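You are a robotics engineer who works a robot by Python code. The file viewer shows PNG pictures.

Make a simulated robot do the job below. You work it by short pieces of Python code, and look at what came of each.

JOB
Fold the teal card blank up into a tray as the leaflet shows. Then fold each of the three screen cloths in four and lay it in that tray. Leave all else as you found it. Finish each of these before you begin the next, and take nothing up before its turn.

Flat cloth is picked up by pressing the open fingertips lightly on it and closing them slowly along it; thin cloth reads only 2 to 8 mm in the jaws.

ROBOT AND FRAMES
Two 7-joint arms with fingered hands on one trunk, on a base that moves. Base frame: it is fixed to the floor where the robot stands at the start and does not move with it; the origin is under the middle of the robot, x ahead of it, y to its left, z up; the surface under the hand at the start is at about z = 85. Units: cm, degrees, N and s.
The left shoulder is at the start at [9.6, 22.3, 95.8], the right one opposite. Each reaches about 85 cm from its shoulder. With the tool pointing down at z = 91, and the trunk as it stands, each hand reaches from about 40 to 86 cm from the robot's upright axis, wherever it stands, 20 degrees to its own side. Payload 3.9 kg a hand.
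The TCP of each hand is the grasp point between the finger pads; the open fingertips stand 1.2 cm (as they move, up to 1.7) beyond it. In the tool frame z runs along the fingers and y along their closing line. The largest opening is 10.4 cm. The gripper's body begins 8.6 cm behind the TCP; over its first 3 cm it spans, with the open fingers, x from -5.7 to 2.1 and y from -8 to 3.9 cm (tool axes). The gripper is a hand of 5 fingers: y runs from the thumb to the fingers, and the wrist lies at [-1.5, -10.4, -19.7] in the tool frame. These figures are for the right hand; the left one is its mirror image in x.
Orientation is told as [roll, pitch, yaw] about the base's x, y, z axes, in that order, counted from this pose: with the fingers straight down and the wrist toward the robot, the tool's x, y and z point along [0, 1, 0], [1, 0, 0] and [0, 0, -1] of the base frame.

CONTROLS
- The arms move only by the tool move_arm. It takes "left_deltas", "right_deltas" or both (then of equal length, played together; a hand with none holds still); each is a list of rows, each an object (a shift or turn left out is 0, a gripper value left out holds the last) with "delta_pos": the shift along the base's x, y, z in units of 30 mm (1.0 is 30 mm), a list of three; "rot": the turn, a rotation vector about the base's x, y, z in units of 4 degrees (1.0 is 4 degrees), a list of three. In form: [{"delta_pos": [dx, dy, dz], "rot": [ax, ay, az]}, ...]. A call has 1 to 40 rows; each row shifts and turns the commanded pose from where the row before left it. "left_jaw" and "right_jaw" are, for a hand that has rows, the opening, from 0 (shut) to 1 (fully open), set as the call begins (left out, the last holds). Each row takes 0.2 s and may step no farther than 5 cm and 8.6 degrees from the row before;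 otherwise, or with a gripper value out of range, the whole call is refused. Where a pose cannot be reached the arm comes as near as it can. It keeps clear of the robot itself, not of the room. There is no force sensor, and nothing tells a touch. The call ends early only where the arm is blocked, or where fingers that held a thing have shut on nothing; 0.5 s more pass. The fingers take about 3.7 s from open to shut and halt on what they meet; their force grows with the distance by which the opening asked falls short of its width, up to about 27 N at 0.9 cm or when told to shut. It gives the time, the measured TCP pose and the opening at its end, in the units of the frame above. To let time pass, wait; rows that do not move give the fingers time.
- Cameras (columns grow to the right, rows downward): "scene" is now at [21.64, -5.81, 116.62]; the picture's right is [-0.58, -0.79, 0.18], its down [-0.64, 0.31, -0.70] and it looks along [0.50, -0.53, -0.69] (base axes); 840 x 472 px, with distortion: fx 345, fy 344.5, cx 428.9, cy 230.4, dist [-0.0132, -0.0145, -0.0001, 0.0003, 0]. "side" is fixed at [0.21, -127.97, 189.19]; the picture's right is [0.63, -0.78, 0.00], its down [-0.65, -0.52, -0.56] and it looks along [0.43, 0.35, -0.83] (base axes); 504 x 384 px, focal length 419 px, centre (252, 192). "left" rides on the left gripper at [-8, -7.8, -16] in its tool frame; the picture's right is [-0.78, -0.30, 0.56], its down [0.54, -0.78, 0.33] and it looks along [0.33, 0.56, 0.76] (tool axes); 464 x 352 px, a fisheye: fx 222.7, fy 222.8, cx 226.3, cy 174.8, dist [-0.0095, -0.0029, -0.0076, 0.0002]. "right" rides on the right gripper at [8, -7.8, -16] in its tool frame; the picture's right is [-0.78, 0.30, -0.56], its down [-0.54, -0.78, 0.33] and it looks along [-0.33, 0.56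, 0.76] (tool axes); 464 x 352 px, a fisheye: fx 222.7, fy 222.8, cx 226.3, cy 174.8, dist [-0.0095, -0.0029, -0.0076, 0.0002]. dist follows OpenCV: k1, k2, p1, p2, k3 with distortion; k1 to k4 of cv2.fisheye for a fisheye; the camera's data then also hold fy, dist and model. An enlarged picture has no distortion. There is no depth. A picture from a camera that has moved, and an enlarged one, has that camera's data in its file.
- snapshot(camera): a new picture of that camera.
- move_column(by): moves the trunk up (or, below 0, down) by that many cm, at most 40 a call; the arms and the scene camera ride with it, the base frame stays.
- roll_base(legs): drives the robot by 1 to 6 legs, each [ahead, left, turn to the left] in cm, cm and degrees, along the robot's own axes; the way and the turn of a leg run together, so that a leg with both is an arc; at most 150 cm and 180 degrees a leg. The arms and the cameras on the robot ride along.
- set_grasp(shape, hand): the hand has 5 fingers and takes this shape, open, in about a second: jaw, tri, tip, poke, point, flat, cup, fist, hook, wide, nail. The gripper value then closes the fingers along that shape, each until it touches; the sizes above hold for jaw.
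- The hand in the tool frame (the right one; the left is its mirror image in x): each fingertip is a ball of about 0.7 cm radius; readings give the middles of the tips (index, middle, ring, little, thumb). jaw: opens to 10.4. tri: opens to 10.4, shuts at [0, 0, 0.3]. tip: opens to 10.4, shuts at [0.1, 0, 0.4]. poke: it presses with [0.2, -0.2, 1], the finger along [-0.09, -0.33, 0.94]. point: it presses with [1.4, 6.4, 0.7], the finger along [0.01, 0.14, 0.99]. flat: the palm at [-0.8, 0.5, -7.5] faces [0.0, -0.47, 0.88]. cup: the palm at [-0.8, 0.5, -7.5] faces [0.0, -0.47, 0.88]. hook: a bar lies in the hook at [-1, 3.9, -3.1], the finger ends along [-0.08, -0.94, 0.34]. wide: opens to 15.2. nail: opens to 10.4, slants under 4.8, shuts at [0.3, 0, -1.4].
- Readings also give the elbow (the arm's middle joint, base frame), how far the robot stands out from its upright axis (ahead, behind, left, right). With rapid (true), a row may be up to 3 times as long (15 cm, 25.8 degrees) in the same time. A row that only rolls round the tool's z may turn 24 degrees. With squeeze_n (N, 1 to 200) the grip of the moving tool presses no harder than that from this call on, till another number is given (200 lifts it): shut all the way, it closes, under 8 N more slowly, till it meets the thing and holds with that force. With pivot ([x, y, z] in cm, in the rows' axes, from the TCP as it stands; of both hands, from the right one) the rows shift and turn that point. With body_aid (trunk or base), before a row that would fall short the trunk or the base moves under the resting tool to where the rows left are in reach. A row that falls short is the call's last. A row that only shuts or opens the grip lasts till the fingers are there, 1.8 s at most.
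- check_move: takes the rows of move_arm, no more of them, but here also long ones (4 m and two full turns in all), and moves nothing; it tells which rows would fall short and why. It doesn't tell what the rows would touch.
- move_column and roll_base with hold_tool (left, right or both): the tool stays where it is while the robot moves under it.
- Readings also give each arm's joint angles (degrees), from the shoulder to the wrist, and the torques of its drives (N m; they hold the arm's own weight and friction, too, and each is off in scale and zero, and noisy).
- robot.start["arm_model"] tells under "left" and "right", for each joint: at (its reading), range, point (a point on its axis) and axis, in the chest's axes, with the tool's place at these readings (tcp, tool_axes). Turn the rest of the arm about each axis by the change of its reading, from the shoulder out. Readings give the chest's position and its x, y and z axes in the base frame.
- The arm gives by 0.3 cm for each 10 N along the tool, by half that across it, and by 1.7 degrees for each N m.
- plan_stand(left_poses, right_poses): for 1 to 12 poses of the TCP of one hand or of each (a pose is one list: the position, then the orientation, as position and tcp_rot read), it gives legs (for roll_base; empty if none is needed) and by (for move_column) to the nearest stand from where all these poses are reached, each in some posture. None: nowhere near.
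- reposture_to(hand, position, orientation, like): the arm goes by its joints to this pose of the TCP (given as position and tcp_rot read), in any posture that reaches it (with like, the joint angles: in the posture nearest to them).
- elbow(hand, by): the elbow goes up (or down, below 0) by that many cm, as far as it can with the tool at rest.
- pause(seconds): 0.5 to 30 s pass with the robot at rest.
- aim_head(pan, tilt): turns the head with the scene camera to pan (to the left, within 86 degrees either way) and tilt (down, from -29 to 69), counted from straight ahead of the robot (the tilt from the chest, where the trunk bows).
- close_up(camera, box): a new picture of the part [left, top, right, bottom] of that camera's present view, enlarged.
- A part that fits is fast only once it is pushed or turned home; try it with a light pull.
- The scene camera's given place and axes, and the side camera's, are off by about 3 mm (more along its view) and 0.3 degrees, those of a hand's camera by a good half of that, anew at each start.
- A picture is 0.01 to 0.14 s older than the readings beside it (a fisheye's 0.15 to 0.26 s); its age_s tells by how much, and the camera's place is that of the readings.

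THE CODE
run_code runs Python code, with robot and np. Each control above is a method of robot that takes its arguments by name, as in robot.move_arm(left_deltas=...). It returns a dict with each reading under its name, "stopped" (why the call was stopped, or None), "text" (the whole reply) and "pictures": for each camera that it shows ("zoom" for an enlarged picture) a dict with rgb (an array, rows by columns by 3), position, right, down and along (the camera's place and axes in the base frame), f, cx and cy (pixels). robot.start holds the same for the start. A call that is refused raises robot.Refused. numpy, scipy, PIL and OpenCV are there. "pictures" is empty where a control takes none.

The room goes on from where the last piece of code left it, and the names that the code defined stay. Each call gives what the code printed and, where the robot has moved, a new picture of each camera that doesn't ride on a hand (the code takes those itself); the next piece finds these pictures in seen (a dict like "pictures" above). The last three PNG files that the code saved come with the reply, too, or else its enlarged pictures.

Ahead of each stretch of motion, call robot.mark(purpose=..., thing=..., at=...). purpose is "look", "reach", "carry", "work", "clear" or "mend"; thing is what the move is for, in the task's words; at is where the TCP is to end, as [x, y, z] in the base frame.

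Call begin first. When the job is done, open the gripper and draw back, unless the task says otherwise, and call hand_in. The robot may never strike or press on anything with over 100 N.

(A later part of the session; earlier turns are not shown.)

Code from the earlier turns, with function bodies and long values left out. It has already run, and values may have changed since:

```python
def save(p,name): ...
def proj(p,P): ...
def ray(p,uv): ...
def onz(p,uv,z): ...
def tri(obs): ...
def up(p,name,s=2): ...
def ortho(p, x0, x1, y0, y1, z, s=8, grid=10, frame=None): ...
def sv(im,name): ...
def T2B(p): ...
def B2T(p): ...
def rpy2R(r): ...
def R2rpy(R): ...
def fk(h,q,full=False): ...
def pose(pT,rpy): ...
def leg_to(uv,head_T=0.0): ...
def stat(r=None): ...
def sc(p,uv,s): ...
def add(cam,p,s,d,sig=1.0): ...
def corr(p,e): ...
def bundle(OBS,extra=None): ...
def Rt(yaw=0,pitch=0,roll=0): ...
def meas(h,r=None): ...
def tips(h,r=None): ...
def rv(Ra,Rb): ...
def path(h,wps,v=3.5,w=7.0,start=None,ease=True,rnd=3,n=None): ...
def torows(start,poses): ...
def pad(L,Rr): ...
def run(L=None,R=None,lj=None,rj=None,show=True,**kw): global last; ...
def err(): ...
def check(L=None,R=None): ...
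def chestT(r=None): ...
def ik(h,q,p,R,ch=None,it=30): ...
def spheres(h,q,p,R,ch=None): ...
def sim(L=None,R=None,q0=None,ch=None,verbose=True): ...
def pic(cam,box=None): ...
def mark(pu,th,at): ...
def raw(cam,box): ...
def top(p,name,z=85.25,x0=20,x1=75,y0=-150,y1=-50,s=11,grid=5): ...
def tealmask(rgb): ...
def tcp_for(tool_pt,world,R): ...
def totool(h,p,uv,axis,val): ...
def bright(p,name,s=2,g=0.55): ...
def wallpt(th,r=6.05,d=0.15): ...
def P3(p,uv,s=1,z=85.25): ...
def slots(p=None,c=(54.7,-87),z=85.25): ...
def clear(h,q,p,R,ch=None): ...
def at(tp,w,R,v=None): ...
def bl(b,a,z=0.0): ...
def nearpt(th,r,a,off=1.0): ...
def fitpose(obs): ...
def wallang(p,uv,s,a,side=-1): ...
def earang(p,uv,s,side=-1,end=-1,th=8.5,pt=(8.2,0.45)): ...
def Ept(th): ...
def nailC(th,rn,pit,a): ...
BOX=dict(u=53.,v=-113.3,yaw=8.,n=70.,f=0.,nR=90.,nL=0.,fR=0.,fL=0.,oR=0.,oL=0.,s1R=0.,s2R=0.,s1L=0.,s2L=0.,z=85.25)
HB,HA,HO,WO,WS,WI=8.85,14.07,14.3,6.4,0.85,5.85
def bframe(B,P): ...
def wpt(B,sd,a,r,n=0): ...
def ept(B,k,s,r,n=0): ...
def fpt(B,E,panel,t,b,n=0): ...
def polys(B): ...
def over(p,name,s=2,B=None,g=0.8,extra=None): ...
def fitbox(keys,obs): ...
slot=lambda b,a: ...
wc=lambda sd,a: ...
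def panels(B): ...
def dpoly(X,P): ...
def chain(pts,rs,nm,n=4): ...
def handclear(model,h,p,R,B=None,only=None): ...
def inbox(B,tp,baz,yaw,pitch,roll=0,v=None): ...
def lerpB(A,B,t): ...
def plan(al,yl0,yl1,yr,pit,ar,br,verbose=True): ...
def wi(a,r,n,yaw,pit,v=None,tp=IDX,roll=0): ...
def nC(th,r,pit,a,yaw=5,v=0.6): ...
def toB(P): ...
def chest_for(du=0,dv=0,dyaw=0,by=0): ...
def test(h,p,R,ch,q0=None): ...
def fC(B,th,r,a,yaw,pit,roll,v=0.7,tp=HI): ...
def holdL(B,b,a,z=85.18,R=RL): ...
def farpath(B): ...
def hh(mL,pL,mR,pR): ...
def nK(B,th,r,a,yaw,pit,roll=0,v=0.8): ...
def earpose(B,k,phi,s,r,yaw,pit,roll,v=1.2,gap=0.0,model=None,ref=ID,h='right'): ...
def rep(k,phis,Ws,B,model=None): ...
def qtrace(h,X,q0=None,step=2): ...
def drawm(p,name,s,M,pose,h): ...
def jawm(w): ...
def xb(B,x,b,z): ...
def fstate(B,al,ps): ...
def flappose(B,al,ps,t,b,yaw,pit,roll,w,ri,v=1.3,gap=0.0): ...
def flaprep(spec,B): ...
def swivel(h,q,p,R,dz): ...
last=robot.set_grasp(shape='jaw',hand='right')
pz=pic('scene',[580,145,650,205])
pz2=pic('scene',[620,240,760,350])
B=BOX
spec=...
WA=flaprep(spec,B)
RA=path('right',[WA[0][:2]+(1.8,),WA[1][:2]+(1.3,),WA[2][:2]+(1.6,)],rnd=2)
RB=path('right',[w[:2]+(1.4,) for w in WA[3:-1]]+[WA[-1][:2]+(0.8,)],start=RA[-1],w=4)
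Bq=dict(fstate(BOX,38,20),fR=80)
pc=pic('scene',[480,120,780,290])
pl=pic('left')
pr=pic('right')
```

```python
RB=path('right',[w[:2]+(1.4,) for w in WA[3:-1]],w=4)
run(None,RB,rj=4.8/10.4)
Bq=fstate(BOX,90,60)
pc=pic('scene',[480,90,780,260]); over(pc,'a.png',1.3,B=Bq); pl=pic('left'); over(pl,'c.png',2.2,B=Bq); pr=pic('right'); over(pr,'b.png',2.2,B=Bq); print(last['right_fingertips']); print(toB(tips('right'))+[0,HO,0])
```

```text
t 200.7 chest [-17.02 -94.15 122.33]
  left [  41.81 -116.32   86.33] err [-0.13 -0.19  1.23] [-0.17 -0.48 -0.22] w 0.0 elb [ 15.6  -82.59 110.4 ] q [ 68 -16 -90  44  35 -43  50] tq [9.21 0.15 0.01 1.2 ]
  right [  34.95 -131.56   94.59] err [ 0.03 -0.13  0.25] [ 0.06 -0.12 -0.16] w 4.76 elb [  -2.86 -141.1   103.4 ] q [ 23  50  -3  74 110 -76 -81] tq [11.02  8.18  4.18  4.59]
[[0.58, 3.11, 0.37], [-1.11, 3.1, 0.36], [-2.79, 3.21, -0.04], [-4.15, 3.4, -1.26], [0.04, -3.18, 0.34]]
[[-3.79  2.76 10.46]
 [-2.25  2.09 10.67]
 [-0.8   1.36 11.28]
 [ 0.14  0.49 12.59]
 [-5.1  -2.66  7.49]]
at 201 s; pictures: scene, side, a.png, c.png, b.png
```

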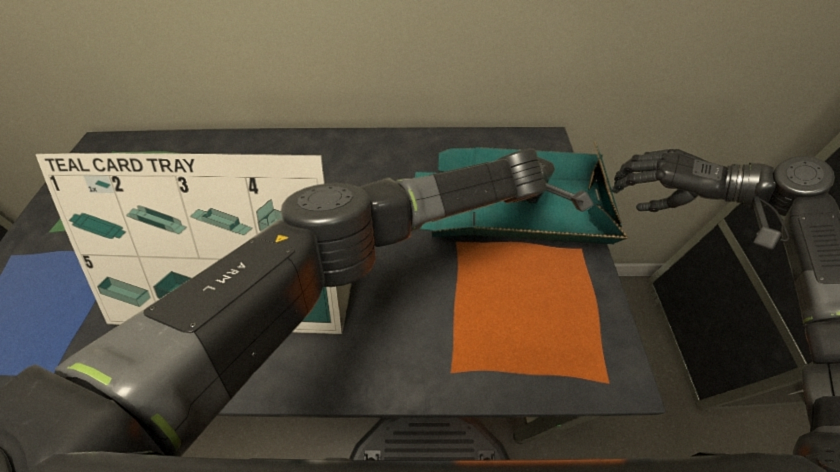

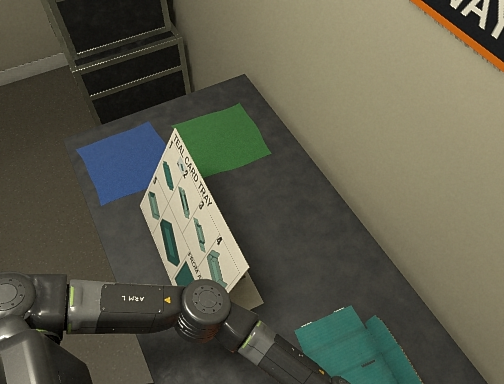

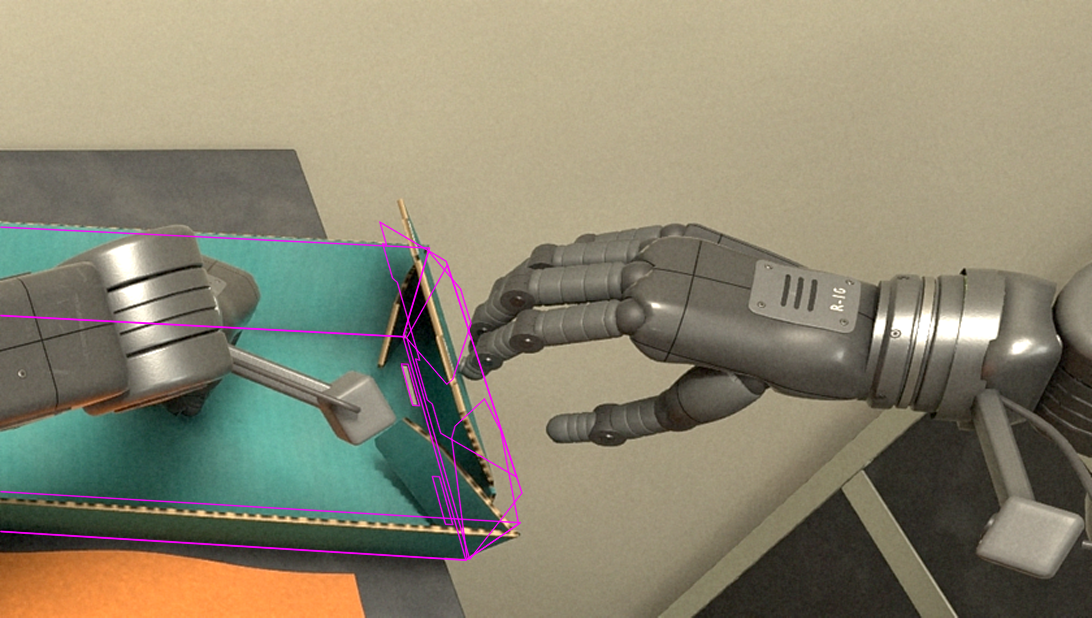

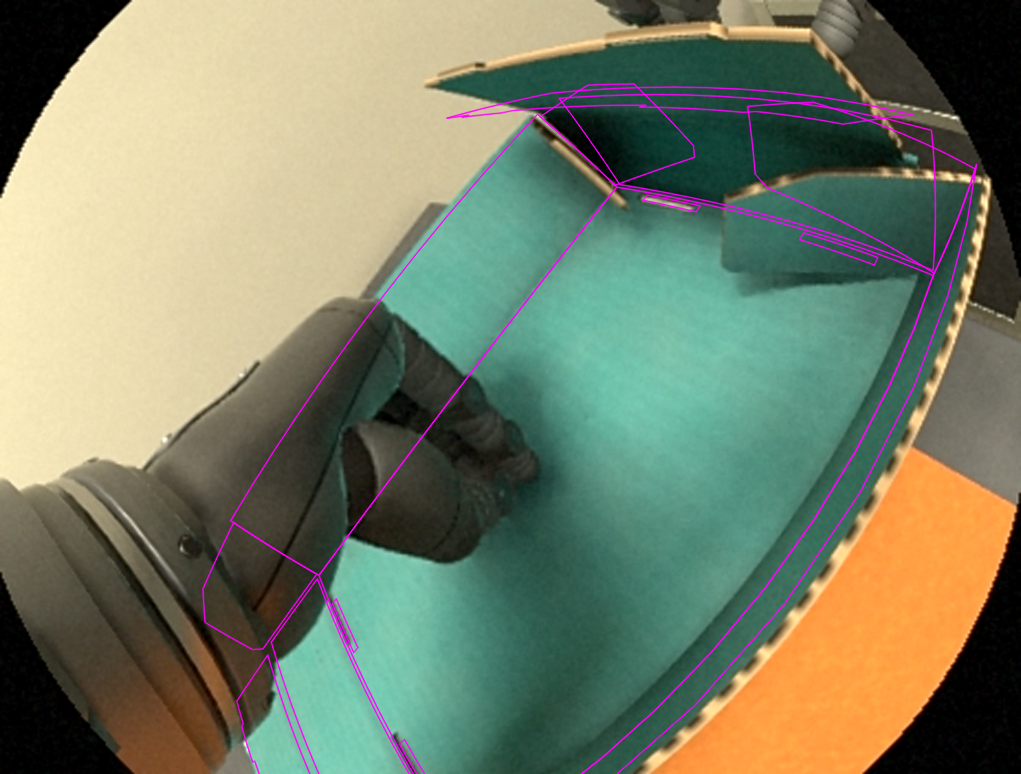

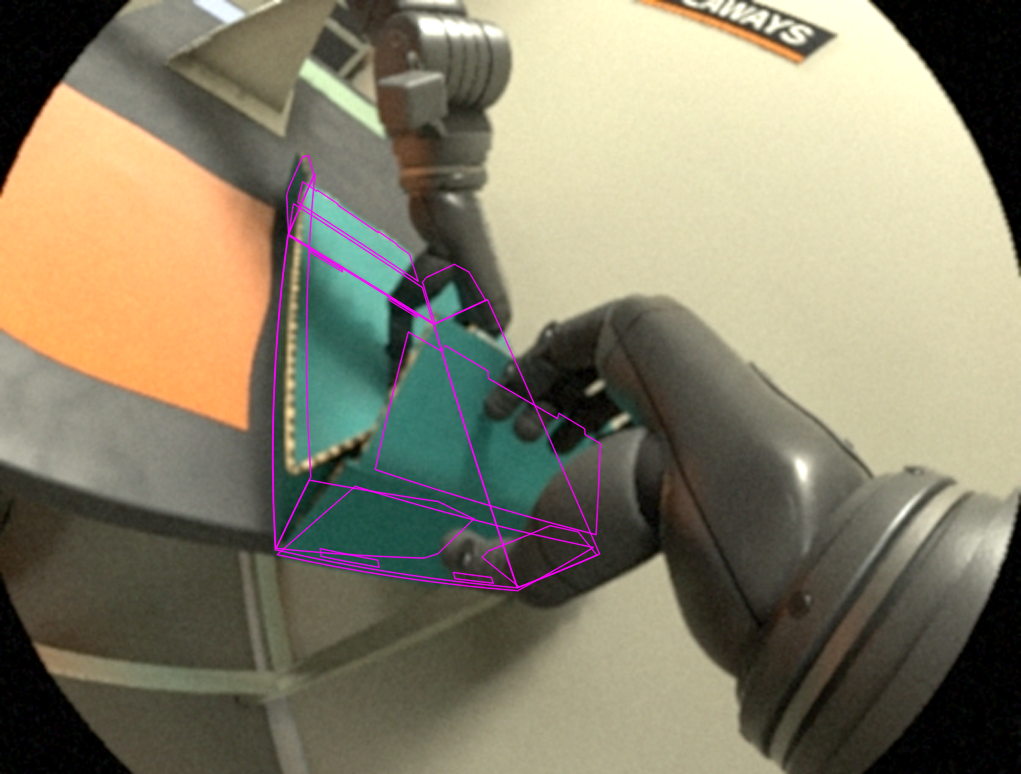

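```python
T=lambda *o:(lambda X,r:(np.round(toB(B2T(X))[0]+[0,HO,0],2),np.round(r,2)))(*tri([sc(p,uv,s) for p,uv,s in o]))
print('inner tip near corner',T((pc,(464,424),1.3),(pl,(815,36),2.2),(pr,(432,317),2.2)))
print('inner tip far corner',T((pc,(402,202),1.3),(pl,(428,84),2.2)))
print('outer top near corner',T((pc,(494,496),1.3),(pl,(916,160),2.2),(pr,(345,458),2.2)))
print('near wall corner',T((pc,(518,535),1.3),(pl,(987,180),2.2),(pr,(290,472),2.2)))
print('near ear tip',T((pc,(407,421),1.3),(pl,(727,197),2.2)))
print('far ear bottom tip',T((pc,(381,365),1.3),(pl,(626,205),2.2)))
pz=pic('scene',[570,130,660,250]); bright(pz,'a.png',1.3,0.6)
pz2=pic('right',[110,120,290,290]); bright(pz2,'b.png',2,0.6)
```

```text
inner tip near corner (array([-8.11,  4.97, 11.41]), array([0.38, 0.39, 0.03]))
inner tip far corner (array([ 7.85,  5.04, 11.74]), array([0.11, 0.11]))
outer top near corner (array([-8.72,  1.37,  6.1 ]), array([0.16, 0.25, 0.13]))
near wall corner (array([-10.91,   0.38,   5.52]), array([0.06, 0.14, 0.11]))
near ear tip (array([-3.37,  4.57,  5.75]), array([0.2, 0.2]))
far ear bottom tip (array([2.03, 4.54, 4.3 ]), array([0.05, 0.05]))
at 201 s; pictures: a.png, b.png
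```

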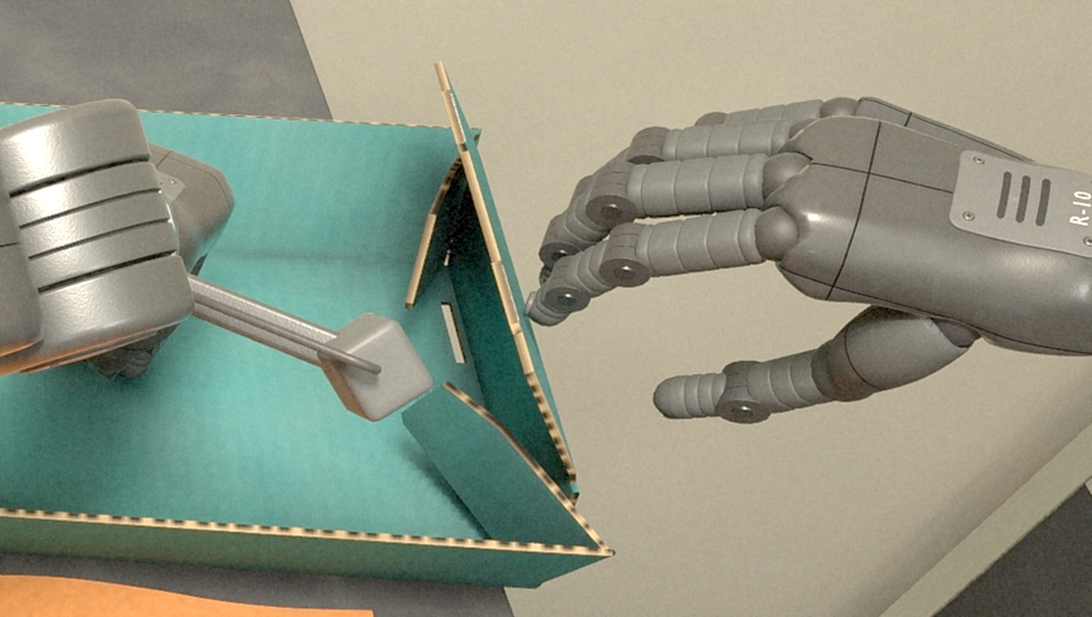

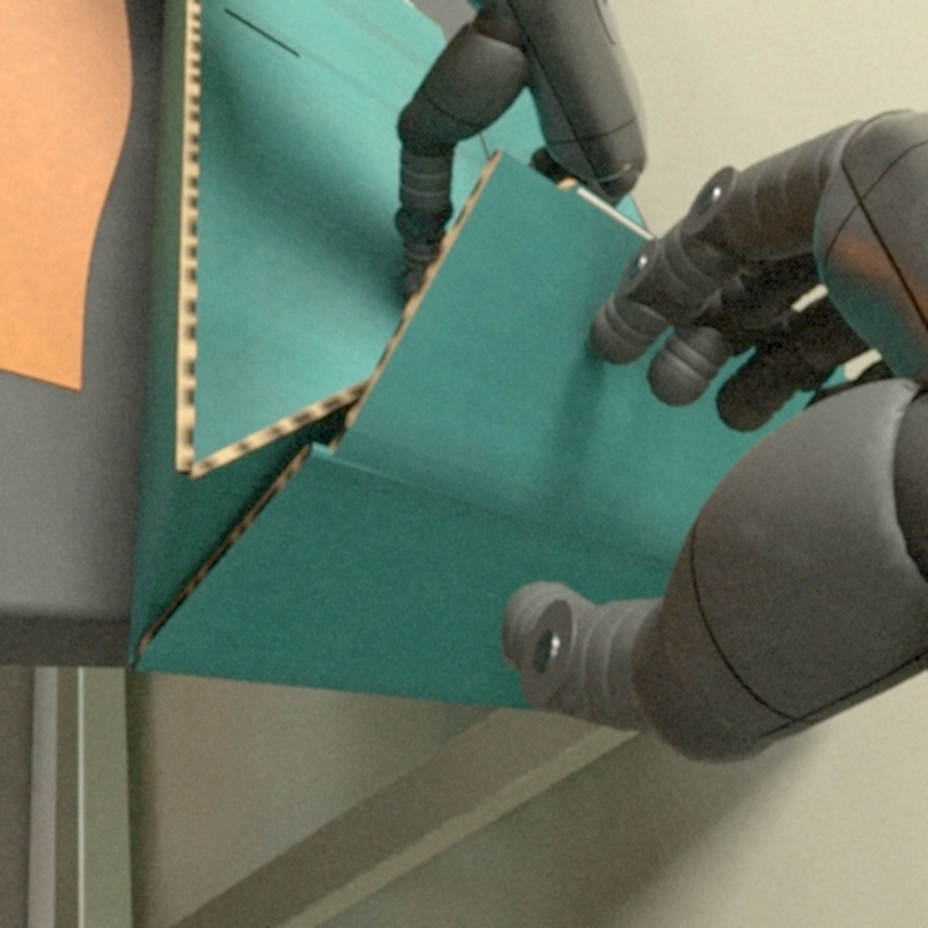

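```python
def jtip(w,i=0): return np.array([[0.6,w/2+0.72,0.36],[-1.1,w/2+0.72,0.36],[0.03,-w/2-0.78,0.33]][i])
def fxz(al,ps,t,off=0.84):
    a=np.radians([al,al+ps*0.52,al+ps]); d=np.stack([-np.cos(a),np.sin(a)],1)
    return np.array([0,-0.15])+d[0]*WO+d[1]*WS+d[2]*t+off*np.array([-d[2][1],d[2][0]])
def fpose(B,xz,b,yaw,pit,roll,w,v=0.6,i=0): return at(jtip(w,i),xb(B,xz[0],b,xz[1]),Rt(B['yaw']+yaw,pit,roll),v)
print(fxz(102.5,23,3.7),fxz(100,32,5.4),fxz(100,45,5.25),fxz(100,58,5.1))
W=[fpose(B,fxz(100,32,5.35),-4.0,76,29,-8,7,0.25),fpose(B,fxz(100,45,5.2),-4.0,79,29,-8,7,0.55),fpose(B,fxz(100,58,5.05),-4.0,82,28,-8,7,0.5)]
for w in W: print(w[0],toB(w[1]@jtip(7,2)+w[0])+[0,HO,0])
Rr=path('right',W,rnd=2); print(len(Rr)); sim(None,Rr); check(None,Rr)
```

```text
[ 3.2  10.37] [ 4.48 11.49] [ 5.4  10.56] [6.07 9.49]
[  34.84 -130.84   95.04] [[-5.27 -2.95  7.42]]
[  35.11 -129.97   94.12] [[-4.88 -2.1   6.51]]
[  35.36 -129.35   93.13] [[-4.5  -1.53  5.58]]
10
10 rows {'right -ikerr': (-0.0, 9, ''), 'right elbowbend': (63.5, 9, ''), 'right limit': (29.0, 9, 6), 'right leaflet': (49.7, 9, 'upper'), 'right wall': (30.1, 9, 'palm'), 'right table': (17.6, 0, 'upper'), 'arms': (10.7, 9, ('cam', 'palm'))}
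   right end q [ 33  46 -10  63 109 -86 -89] elbow [   0.89 -139.43  103.8 ]
every row is in reach
right fingertips at the last pose, as now bent (base frame): [[15.5, -152.4, 94.4], [16.8, -153.6, 94.6], [18.0, -154.7, 95.2], [18.7, -155.8, 96.5], [12.7, -157.4, 91.5]]
at 201 s; pictures: scene, side
```

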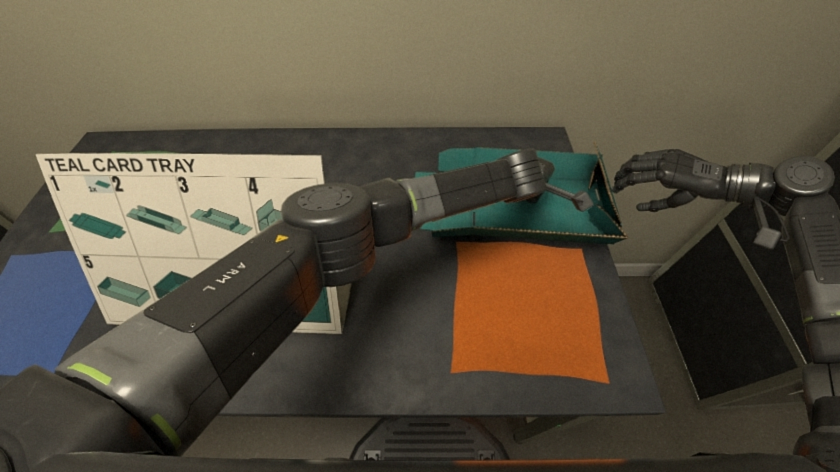

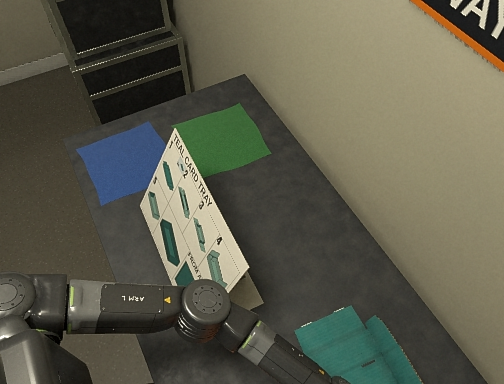

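```python
mark('work','teal card blank',Rr[-1][0])
run(None,Rr,rj=7/10.4)
Bq=fstate(BOX,102,55)
pc=pic('scene',[480,90,780,260]); over(pc,'a.png',1.3,B=Bq); pl=pic('left'); over(pl,'c.png',2.2,B=Bq); pr=pic('right'); over(pr,'b.png',2.2,B=Bq); print(last['right_fingertips']); print(toB(tips('right'))+[0,HO,0])
```

```text
t 203.6 chest [-16.95 -94.08 122.33]
  left [  41.89 -116.29   86.33] err [-0.05 -0.16  1.23] [-0.13 -0.62 -0.41] w 0.14 elb [ 15.54 -82.72 110.49] q [ 68 -16 -90  44  36 -43  50] tq [ 8.54 -0.16  0.61  1.1 ]
  right [  35.51 -129.38   93.47] err [ 0.15 -0.03  0.34] [ 0.55 -0.3  -0.01] w 6.87 elb [   1.05 -139.32  103.8 ] q [ 33  46 -10  64 109 -86 -89] tq [11.23  7.93  3.03  3.4 ]
[[0.69, 4.08, 0.39], [-1.06, 4.32, 0.4], [-2.81, 4.2, -0.06], [-4.12, 4.24, -1.32], [-0.02, -4.29, 0.29]]
[[-3.95  5.9   9.75]
 [-2.22  5.76 10.07]
 [-0.63  5.09 10.63]
 [ 0.38  4.29 11.91]
 [-4.3  -1.56  5.92]]
at 204 s; pictures: scene, side, a.png, c.png, b.png
```

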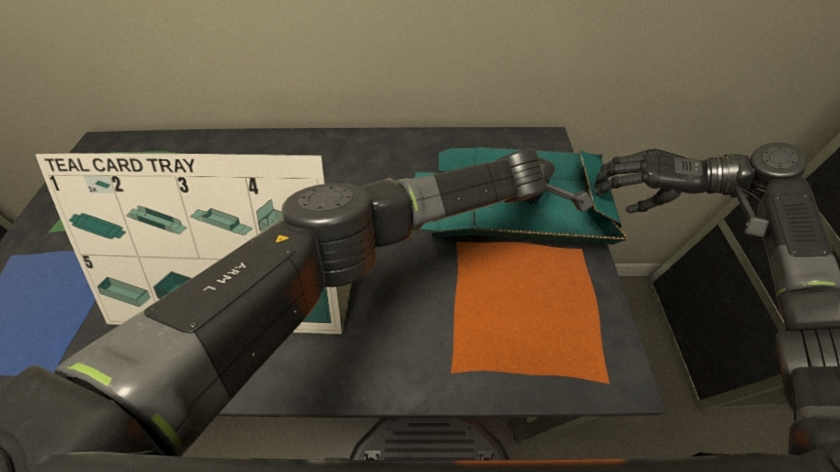

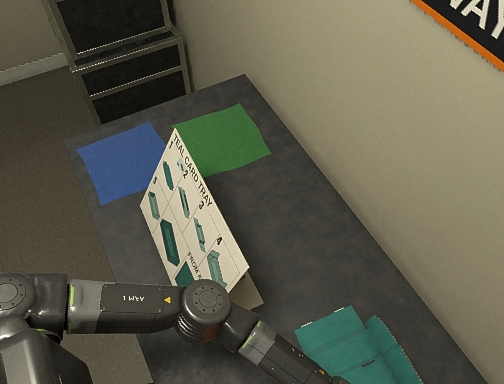

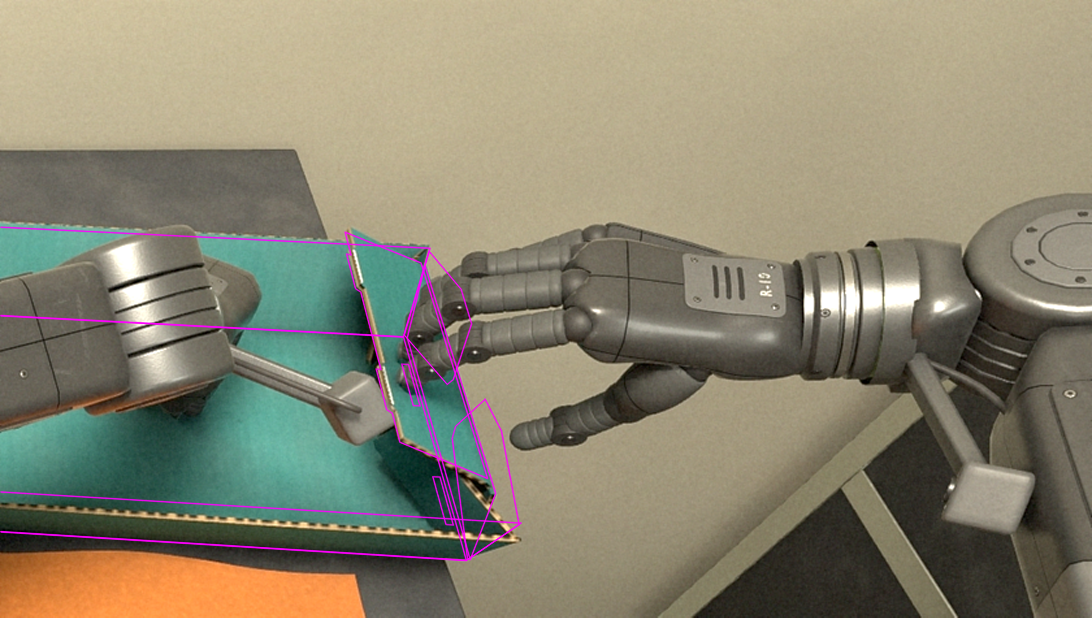

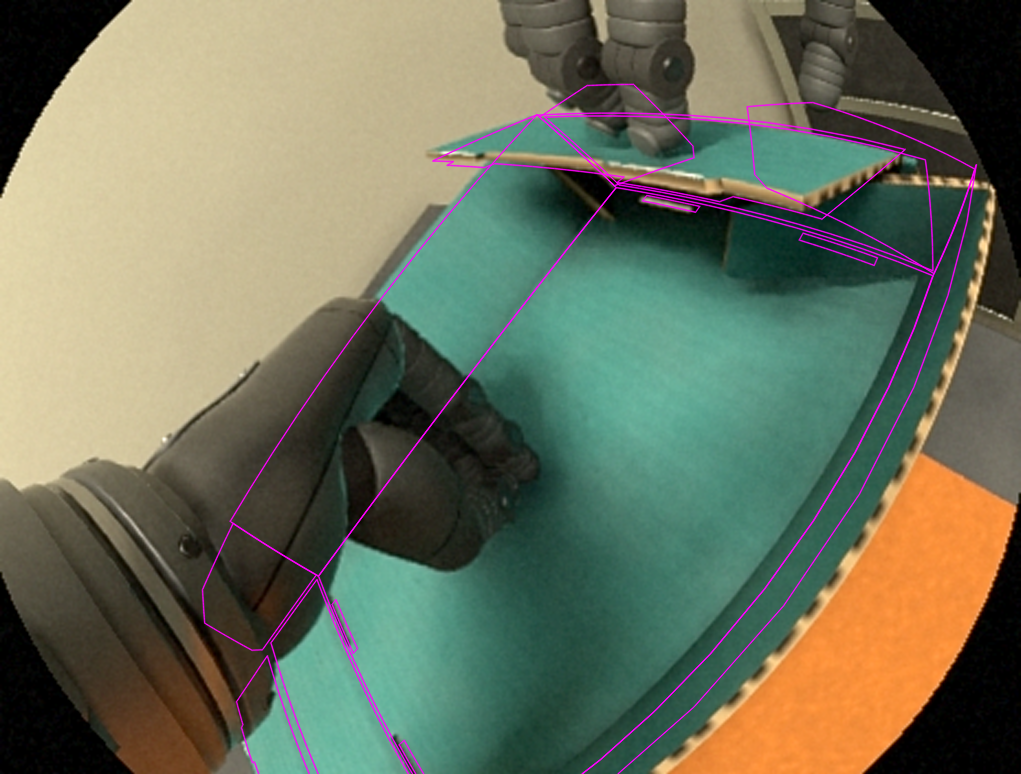

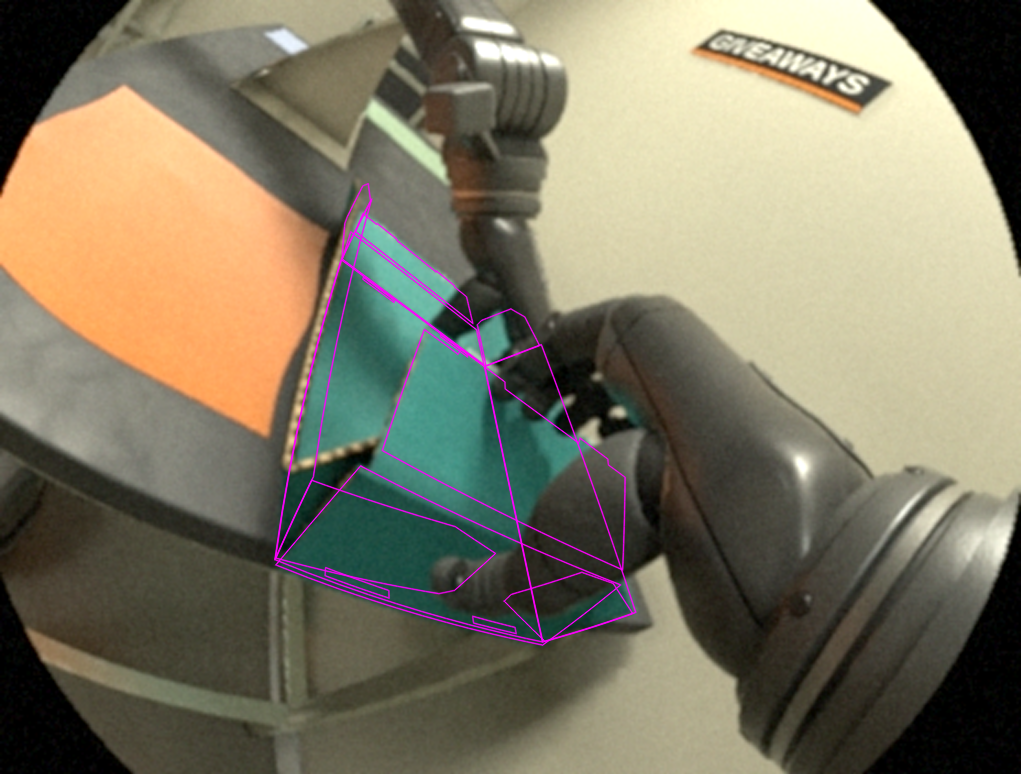

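```python
W=[fpose(B,fxz(100,75,4.9),-4.0,85,25,-6,6.6,0.55),fpose(B,fxz(97,92,4.85),-4.0,87,21,-5,6.4,0.55),fpose(B,fxz(94,106,4.8),-4.0,89,17,-4,6.4,0.5)]
for w in W: print(w[0],toB(w[1]@jtip(6.4,0)+w[0])+[0,HO,0],toB(w[1]@jtip(6.4,2)+w[0])+[0,HO,0])
Rr=path('right',W,rnd=2); print(len(Rr)); sim(None,Rr)
mark('work','teal card blank',Rr[-1][0])
run(None,Rr,rj=6.4/10.4)
Bq=dict(fstate(BOX,95,103),nR=100,fR=100)
pc=pic('scene',[540,130,700,260]); over(pc,'a.png',1.3,B=Bq); pl=pic('left',[180,10,464,200]); over(pl,'c.png',1.6,B=Bq); pr=pic('right'); over(pr,'b.png',2.2,B=Bq); print(last['right_fingertips']); print(toB(tips('right'))+[0,HO,0])
```

```text
[  35.65 -128.72   91.91] [[-4.01  6.47  7.93]] [[-4.07 -0.75  4.67]]
[  35.78 -128.87   90.99] [[-4.    6.4   6.76]] [[-3.82 -1.03  4.01]]
[  35.88 -129.35   90.31] [[-4.    5.97  5.82]] [[-3.57 -1.61  3.58]]
7
7 rows {'right -ikerr': (-0.0, 6, ''), 'right elbowbend': (54.2, 6, ''), 'right limit': (21.7, 6, 6), 'right leaflet': (49.3, 6, 'upper'), 'right wall': (28.2, 6, 'palm'), 'right table': (12.0, 6, 'palm'), 'arms': (10.1, 4, ('cam', 'palm'))}
   right end q [ 44  43 -21  54  99 -93 -93] elbow [   5.05 -137.93  105.72]
t 205.4 chest [-17.12 -93.94 122.34]
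  left [  41.83 -116.22   86.34] err [-0.12 -0.09  1.24] [-0.18 -0.7  -0.41] w 0.09 elb [ 15.49 -82.85 110.5 ] q [ 68 -17 -90  44  36 -42  50] tq [ 8.83 -0.6   0.4   1.32]
  right [  36.07 -129.27   91.81] err [0.19 0.07 1.5 ] [ 2.23 -0.88 -0.13] w 6.66 elb [   5.3  -138.06  105.9 ] q [ 44  43 -19  54 101 -94 -92] tq [ 3.06  5.79 -1.75 -0.03]
[[0.63, 4.42, 0.37], [-1.12, 4.14, 0.32], [-2.81, 3.89, -0.07], [-4.32, 4.18, -1.17], [-0.04, -3.99, 0.3]]
[[-3.84  6.51  7.62]
 [-2.11  6.15  7.71]
 [-0.46  5.71  8.13]
 [ 0.95  5.56  9.38]
 [-3.31 -1.48  4.96]]
at 205 s; pictures: scene, side, a.png, c.png, b.png
```

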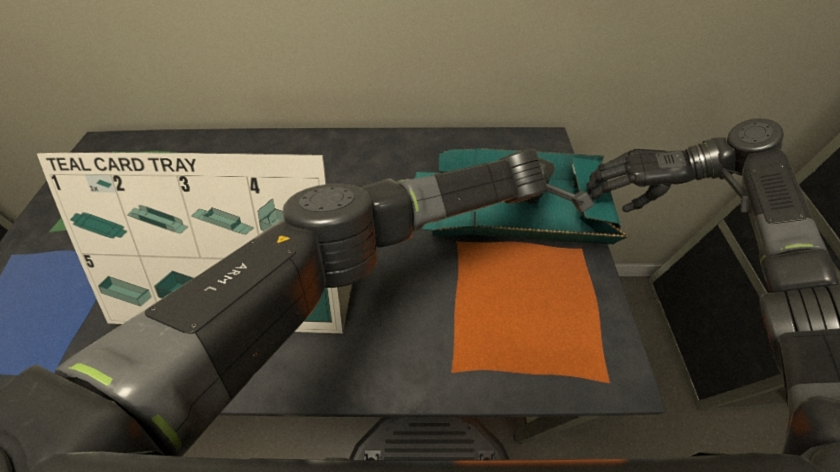

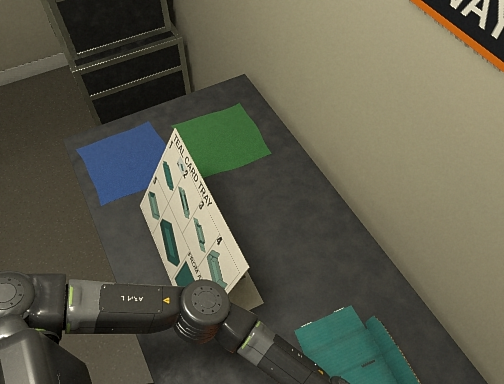

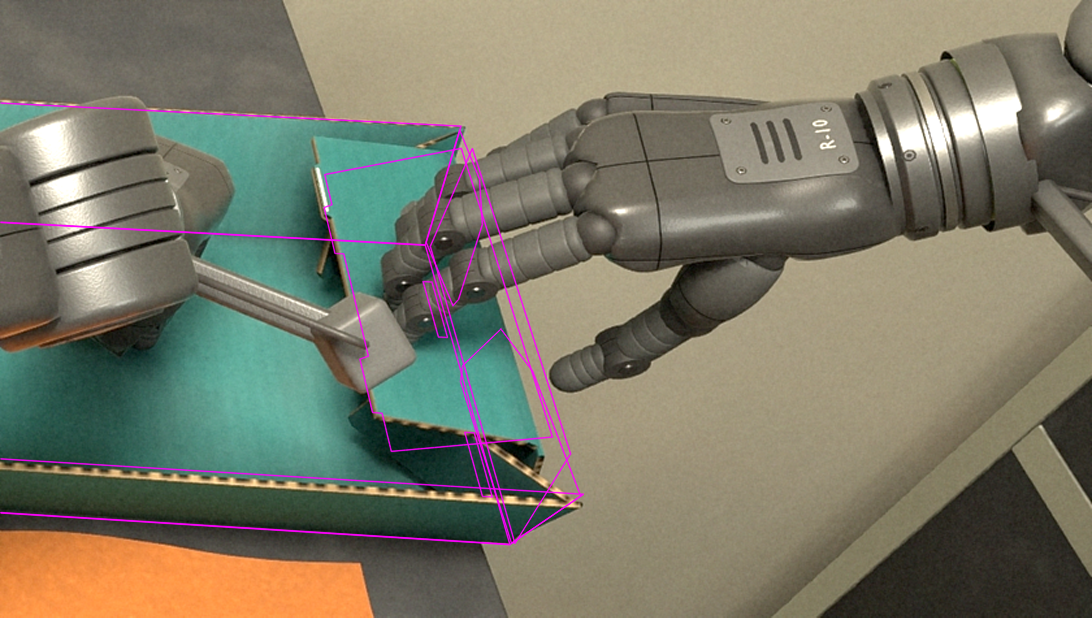

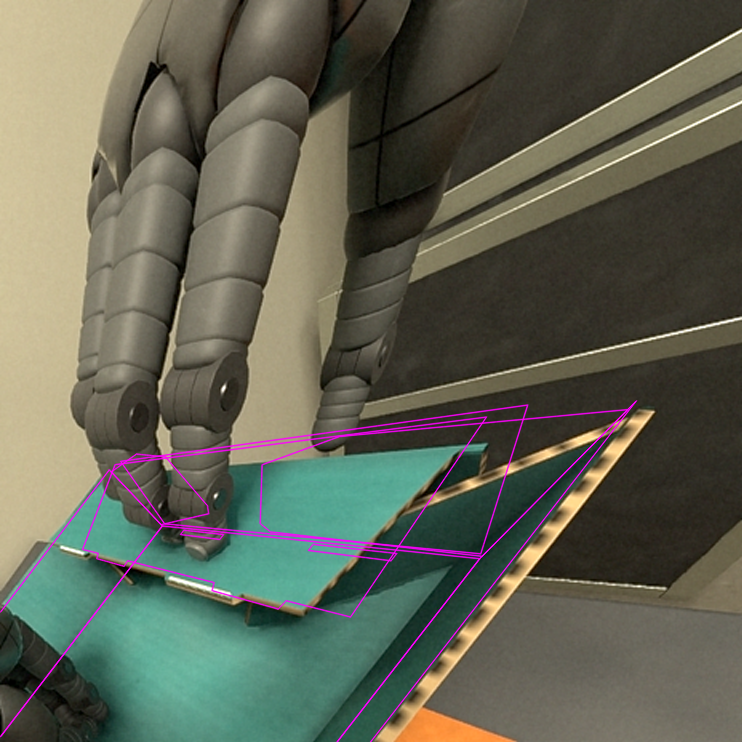

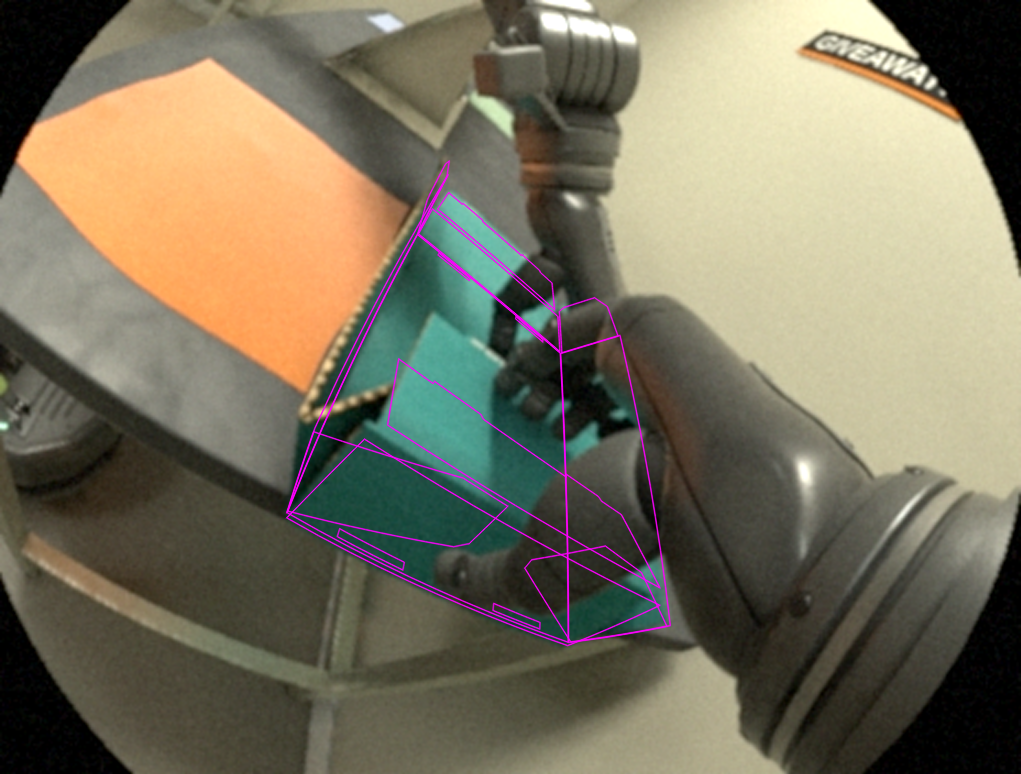

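```python
print('inner tip near corner',T((pc,(374,414),1.3),(pl,(305,611),1.6),(pr,(434,314),2.2)))
print('inner tip far corner',T((pc,(314,139),1.3),(pl,(51,543),1.6)))
print('outer top near corner',T((pc,(542,455),1.3),(pl,(487,445),1.6),(pr,(366,421),2.2)))
print('near wall corner',T((pc,(582,505),1.3),(pl,(648,410),1.6),(pr,(303,416),2.2)))
print('near ear bottom tip',T((pc,(349,419),1.3),(pl,(245,622),1.6)))
print('far ear bottom tip',T((pc,(319,273),1.3),(pl,(133,583),1.6)))
pz=pic('right',[120,130,240,250]); bright(pz,'a.png',2,0.6)
pz2=pic('scene',[585,190,635,245]); bright(pz2,'b.png',1.3,0.6)
```

```text
inner tip near corner (array([-7.92,  8.29,  7.09]), array([0.02, 0.1 , 0.08]))
inner tip far corner (array([7.93, 8.17, 7.15]), array([0.08, 0.08]))
outer top near corner (array([-8.7 ,  1.55,  6.1 ]), array([0.05, 0.17, 0.13]))
near wall corner (array([-10.77,   0.4 ,   5.76]), array([0.09, 0.16, 0.1 ]))
near ear bottom tip (array([-2.48,  5.88, -0.01]), array([0.02, 0.02]))
far ear bottom tip (array([3.38, 7.31, 3.24]), array([0.01, 0.01]))
at 205 s; pictures: a.png, b.png
```

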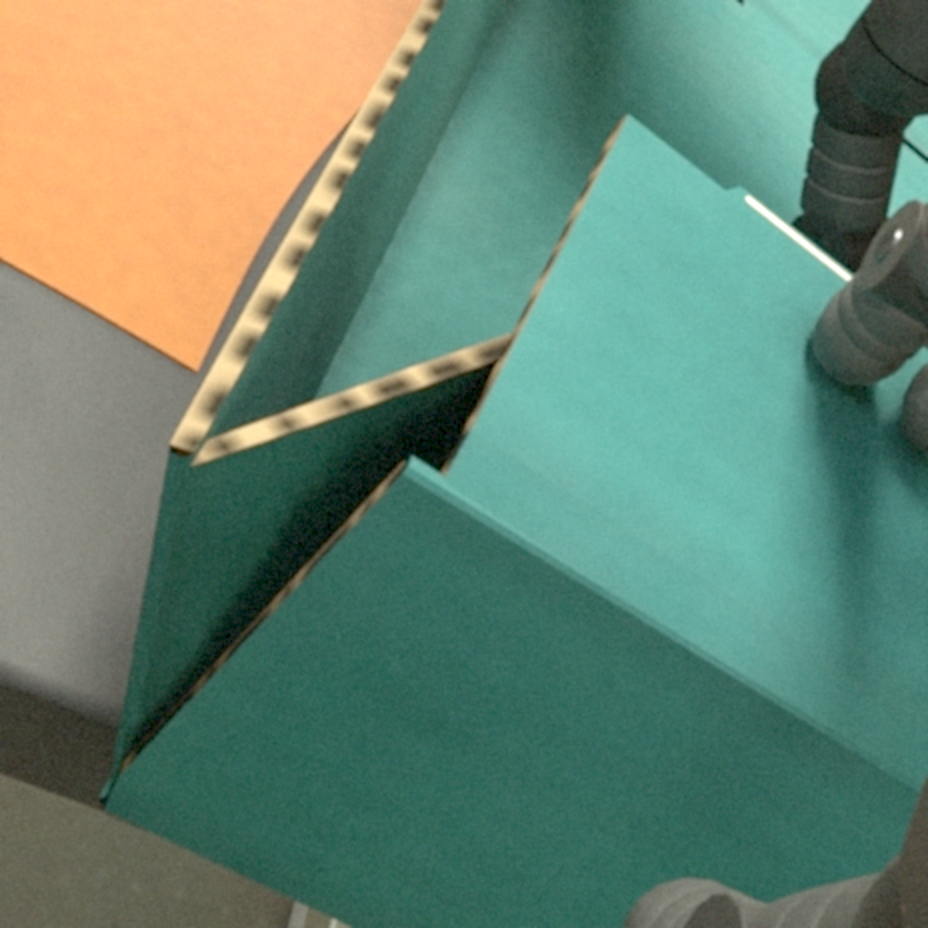

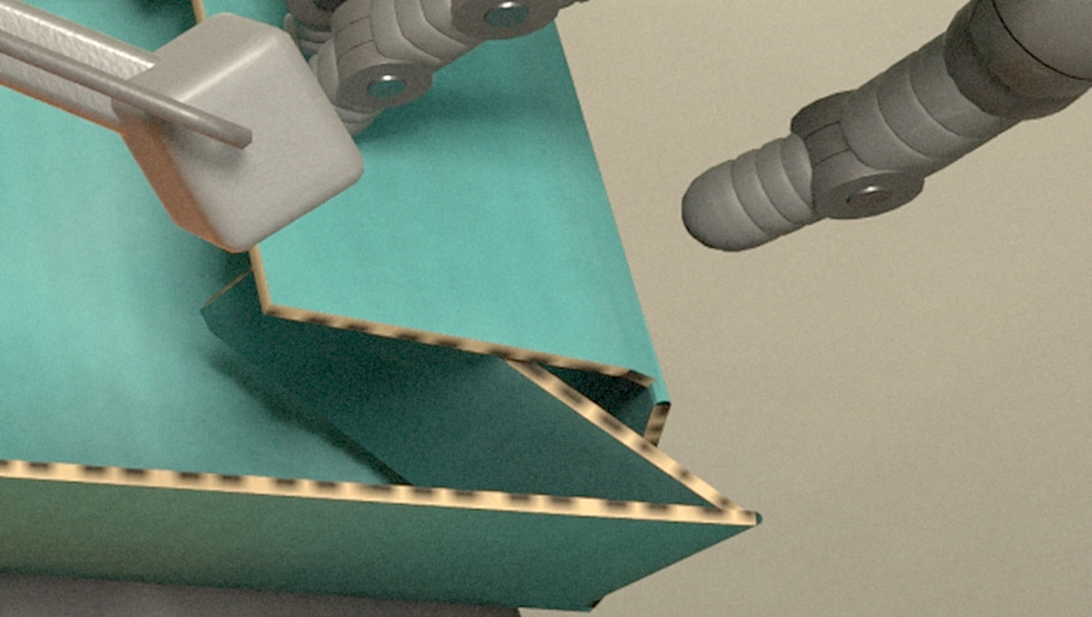

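```python
w=7.73
W=[fpose(B,(6.9,8.0),-3.6,89,19,-5,w,0.6),fpose(B,(8.0,8.12),-2.6,89,21,-6,w,0.55),fpose(B,(8.6,7.85),-2.1,89,22.3,-6,w,0.3)]
for x in W: print(x[0],toB(x[1]@jtip(w,0)+x[0])+[0,HO,0],toB(x[1]@jtip(w,1)+x[0])+[0,HO,0],toB(x[1]@jtip(w,2)+x[0])+[0,HO,0])
W=[(x[0]+[-0.08,0.02,-0.12],x[1],x[2]) for x in W]
Rr=path('right',W,rnd=2); print(len(Rr)); sim(None,Rr)
mark('mend','teal card blank',Rr[-1][0])
run(None,Rr,rj=w/10.4)
def look_end(Bq=None):
    global pc,pl,pr
    pc=pic('scene',[560,140,680,250]); pl=pic('left',[190,20,440,190]); pr=pic('right',[110,110,290,290])
    bright(pc,'a.png',1.3,0.7); bright(pl,'c.png',1.6,0.7); bright(pr,'b.png',1.8,0.7)
    print(last['right_fingertips']); print(toB(tips('right'))+[0,HO,0])
look_end()
```

```text
[  36.29 -129.05   92.15] [[-3.6  6.9  8. ]] [[-1.91  6.82  8.14]] [[-3.19 -1.86  5.07]]
[  37.36 -128.     92.12] [[-2.6   8.    8.12]] [[-0.91  7.91  8.29]] [[-2.19 -0.66  4.9 ]]
[  37.91 -127.41   91.75] [[-2.1   8.6   7.85]] [[-0.41  8.5   8.01]] [[-1.69  0.02  4.43]]
10
10 rows {'right -ikerr': (-0.0, 9, ''), 'right elbowbend': (49.9, 9, ''), 'right limit': (21.1, 2, 6), 'right leaflet': (48.8, 8, 'upper'), 'right wall': (26.7, 9, 'palm'), 'right table': (12.3, 0, 'palm'), 'arms': (9.9, 9, ('cam', 'palm'))}
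   right end q [ 46  40 -19  50 101 -93 -95] elbow [   6.39 -136.48  105.8 ]
t 208.0 chest [-16.94 -94.12 122.33]
  left [  41.93 -116.32   86.34] err [-0.01 -0.19  1.24] [-0.08 -0.53 -0.31] w 0.15 elb [ 15.64 -82.68 110.5 ] q [ 68 -16 -90  44  36 -43  50] tq [7.57 0.11 0.58 1.27]
  right [  37.92 -127.62   91.88] err [ 0.08 -0.23  0.25] [-0.28  0.21 -0.14] w 7.91 elb [   6.41 -136.82  105.6 ] q [ 45  40 -19  52 101 -93 -93] tq [14.55  4.69  3.09  4.82]
[[0.6, 4.6, 0.39], [-1.06, 4.56, 0.41], [-2.79, 4.6, 0.05], [-4.1, 4.54, -1.35], [0.12, -5.07, 0.3]]
[[-2.06  8.43  7.94]
 [-0.41  8.3   8.06]
 [ 1.27  8.1   8.57]
 [ 2.42  7.45  9.96]
 [-1.78 -0.6   4.44]]
at 208 s; pictures: scene, side, a.png, c.png, b.png
```

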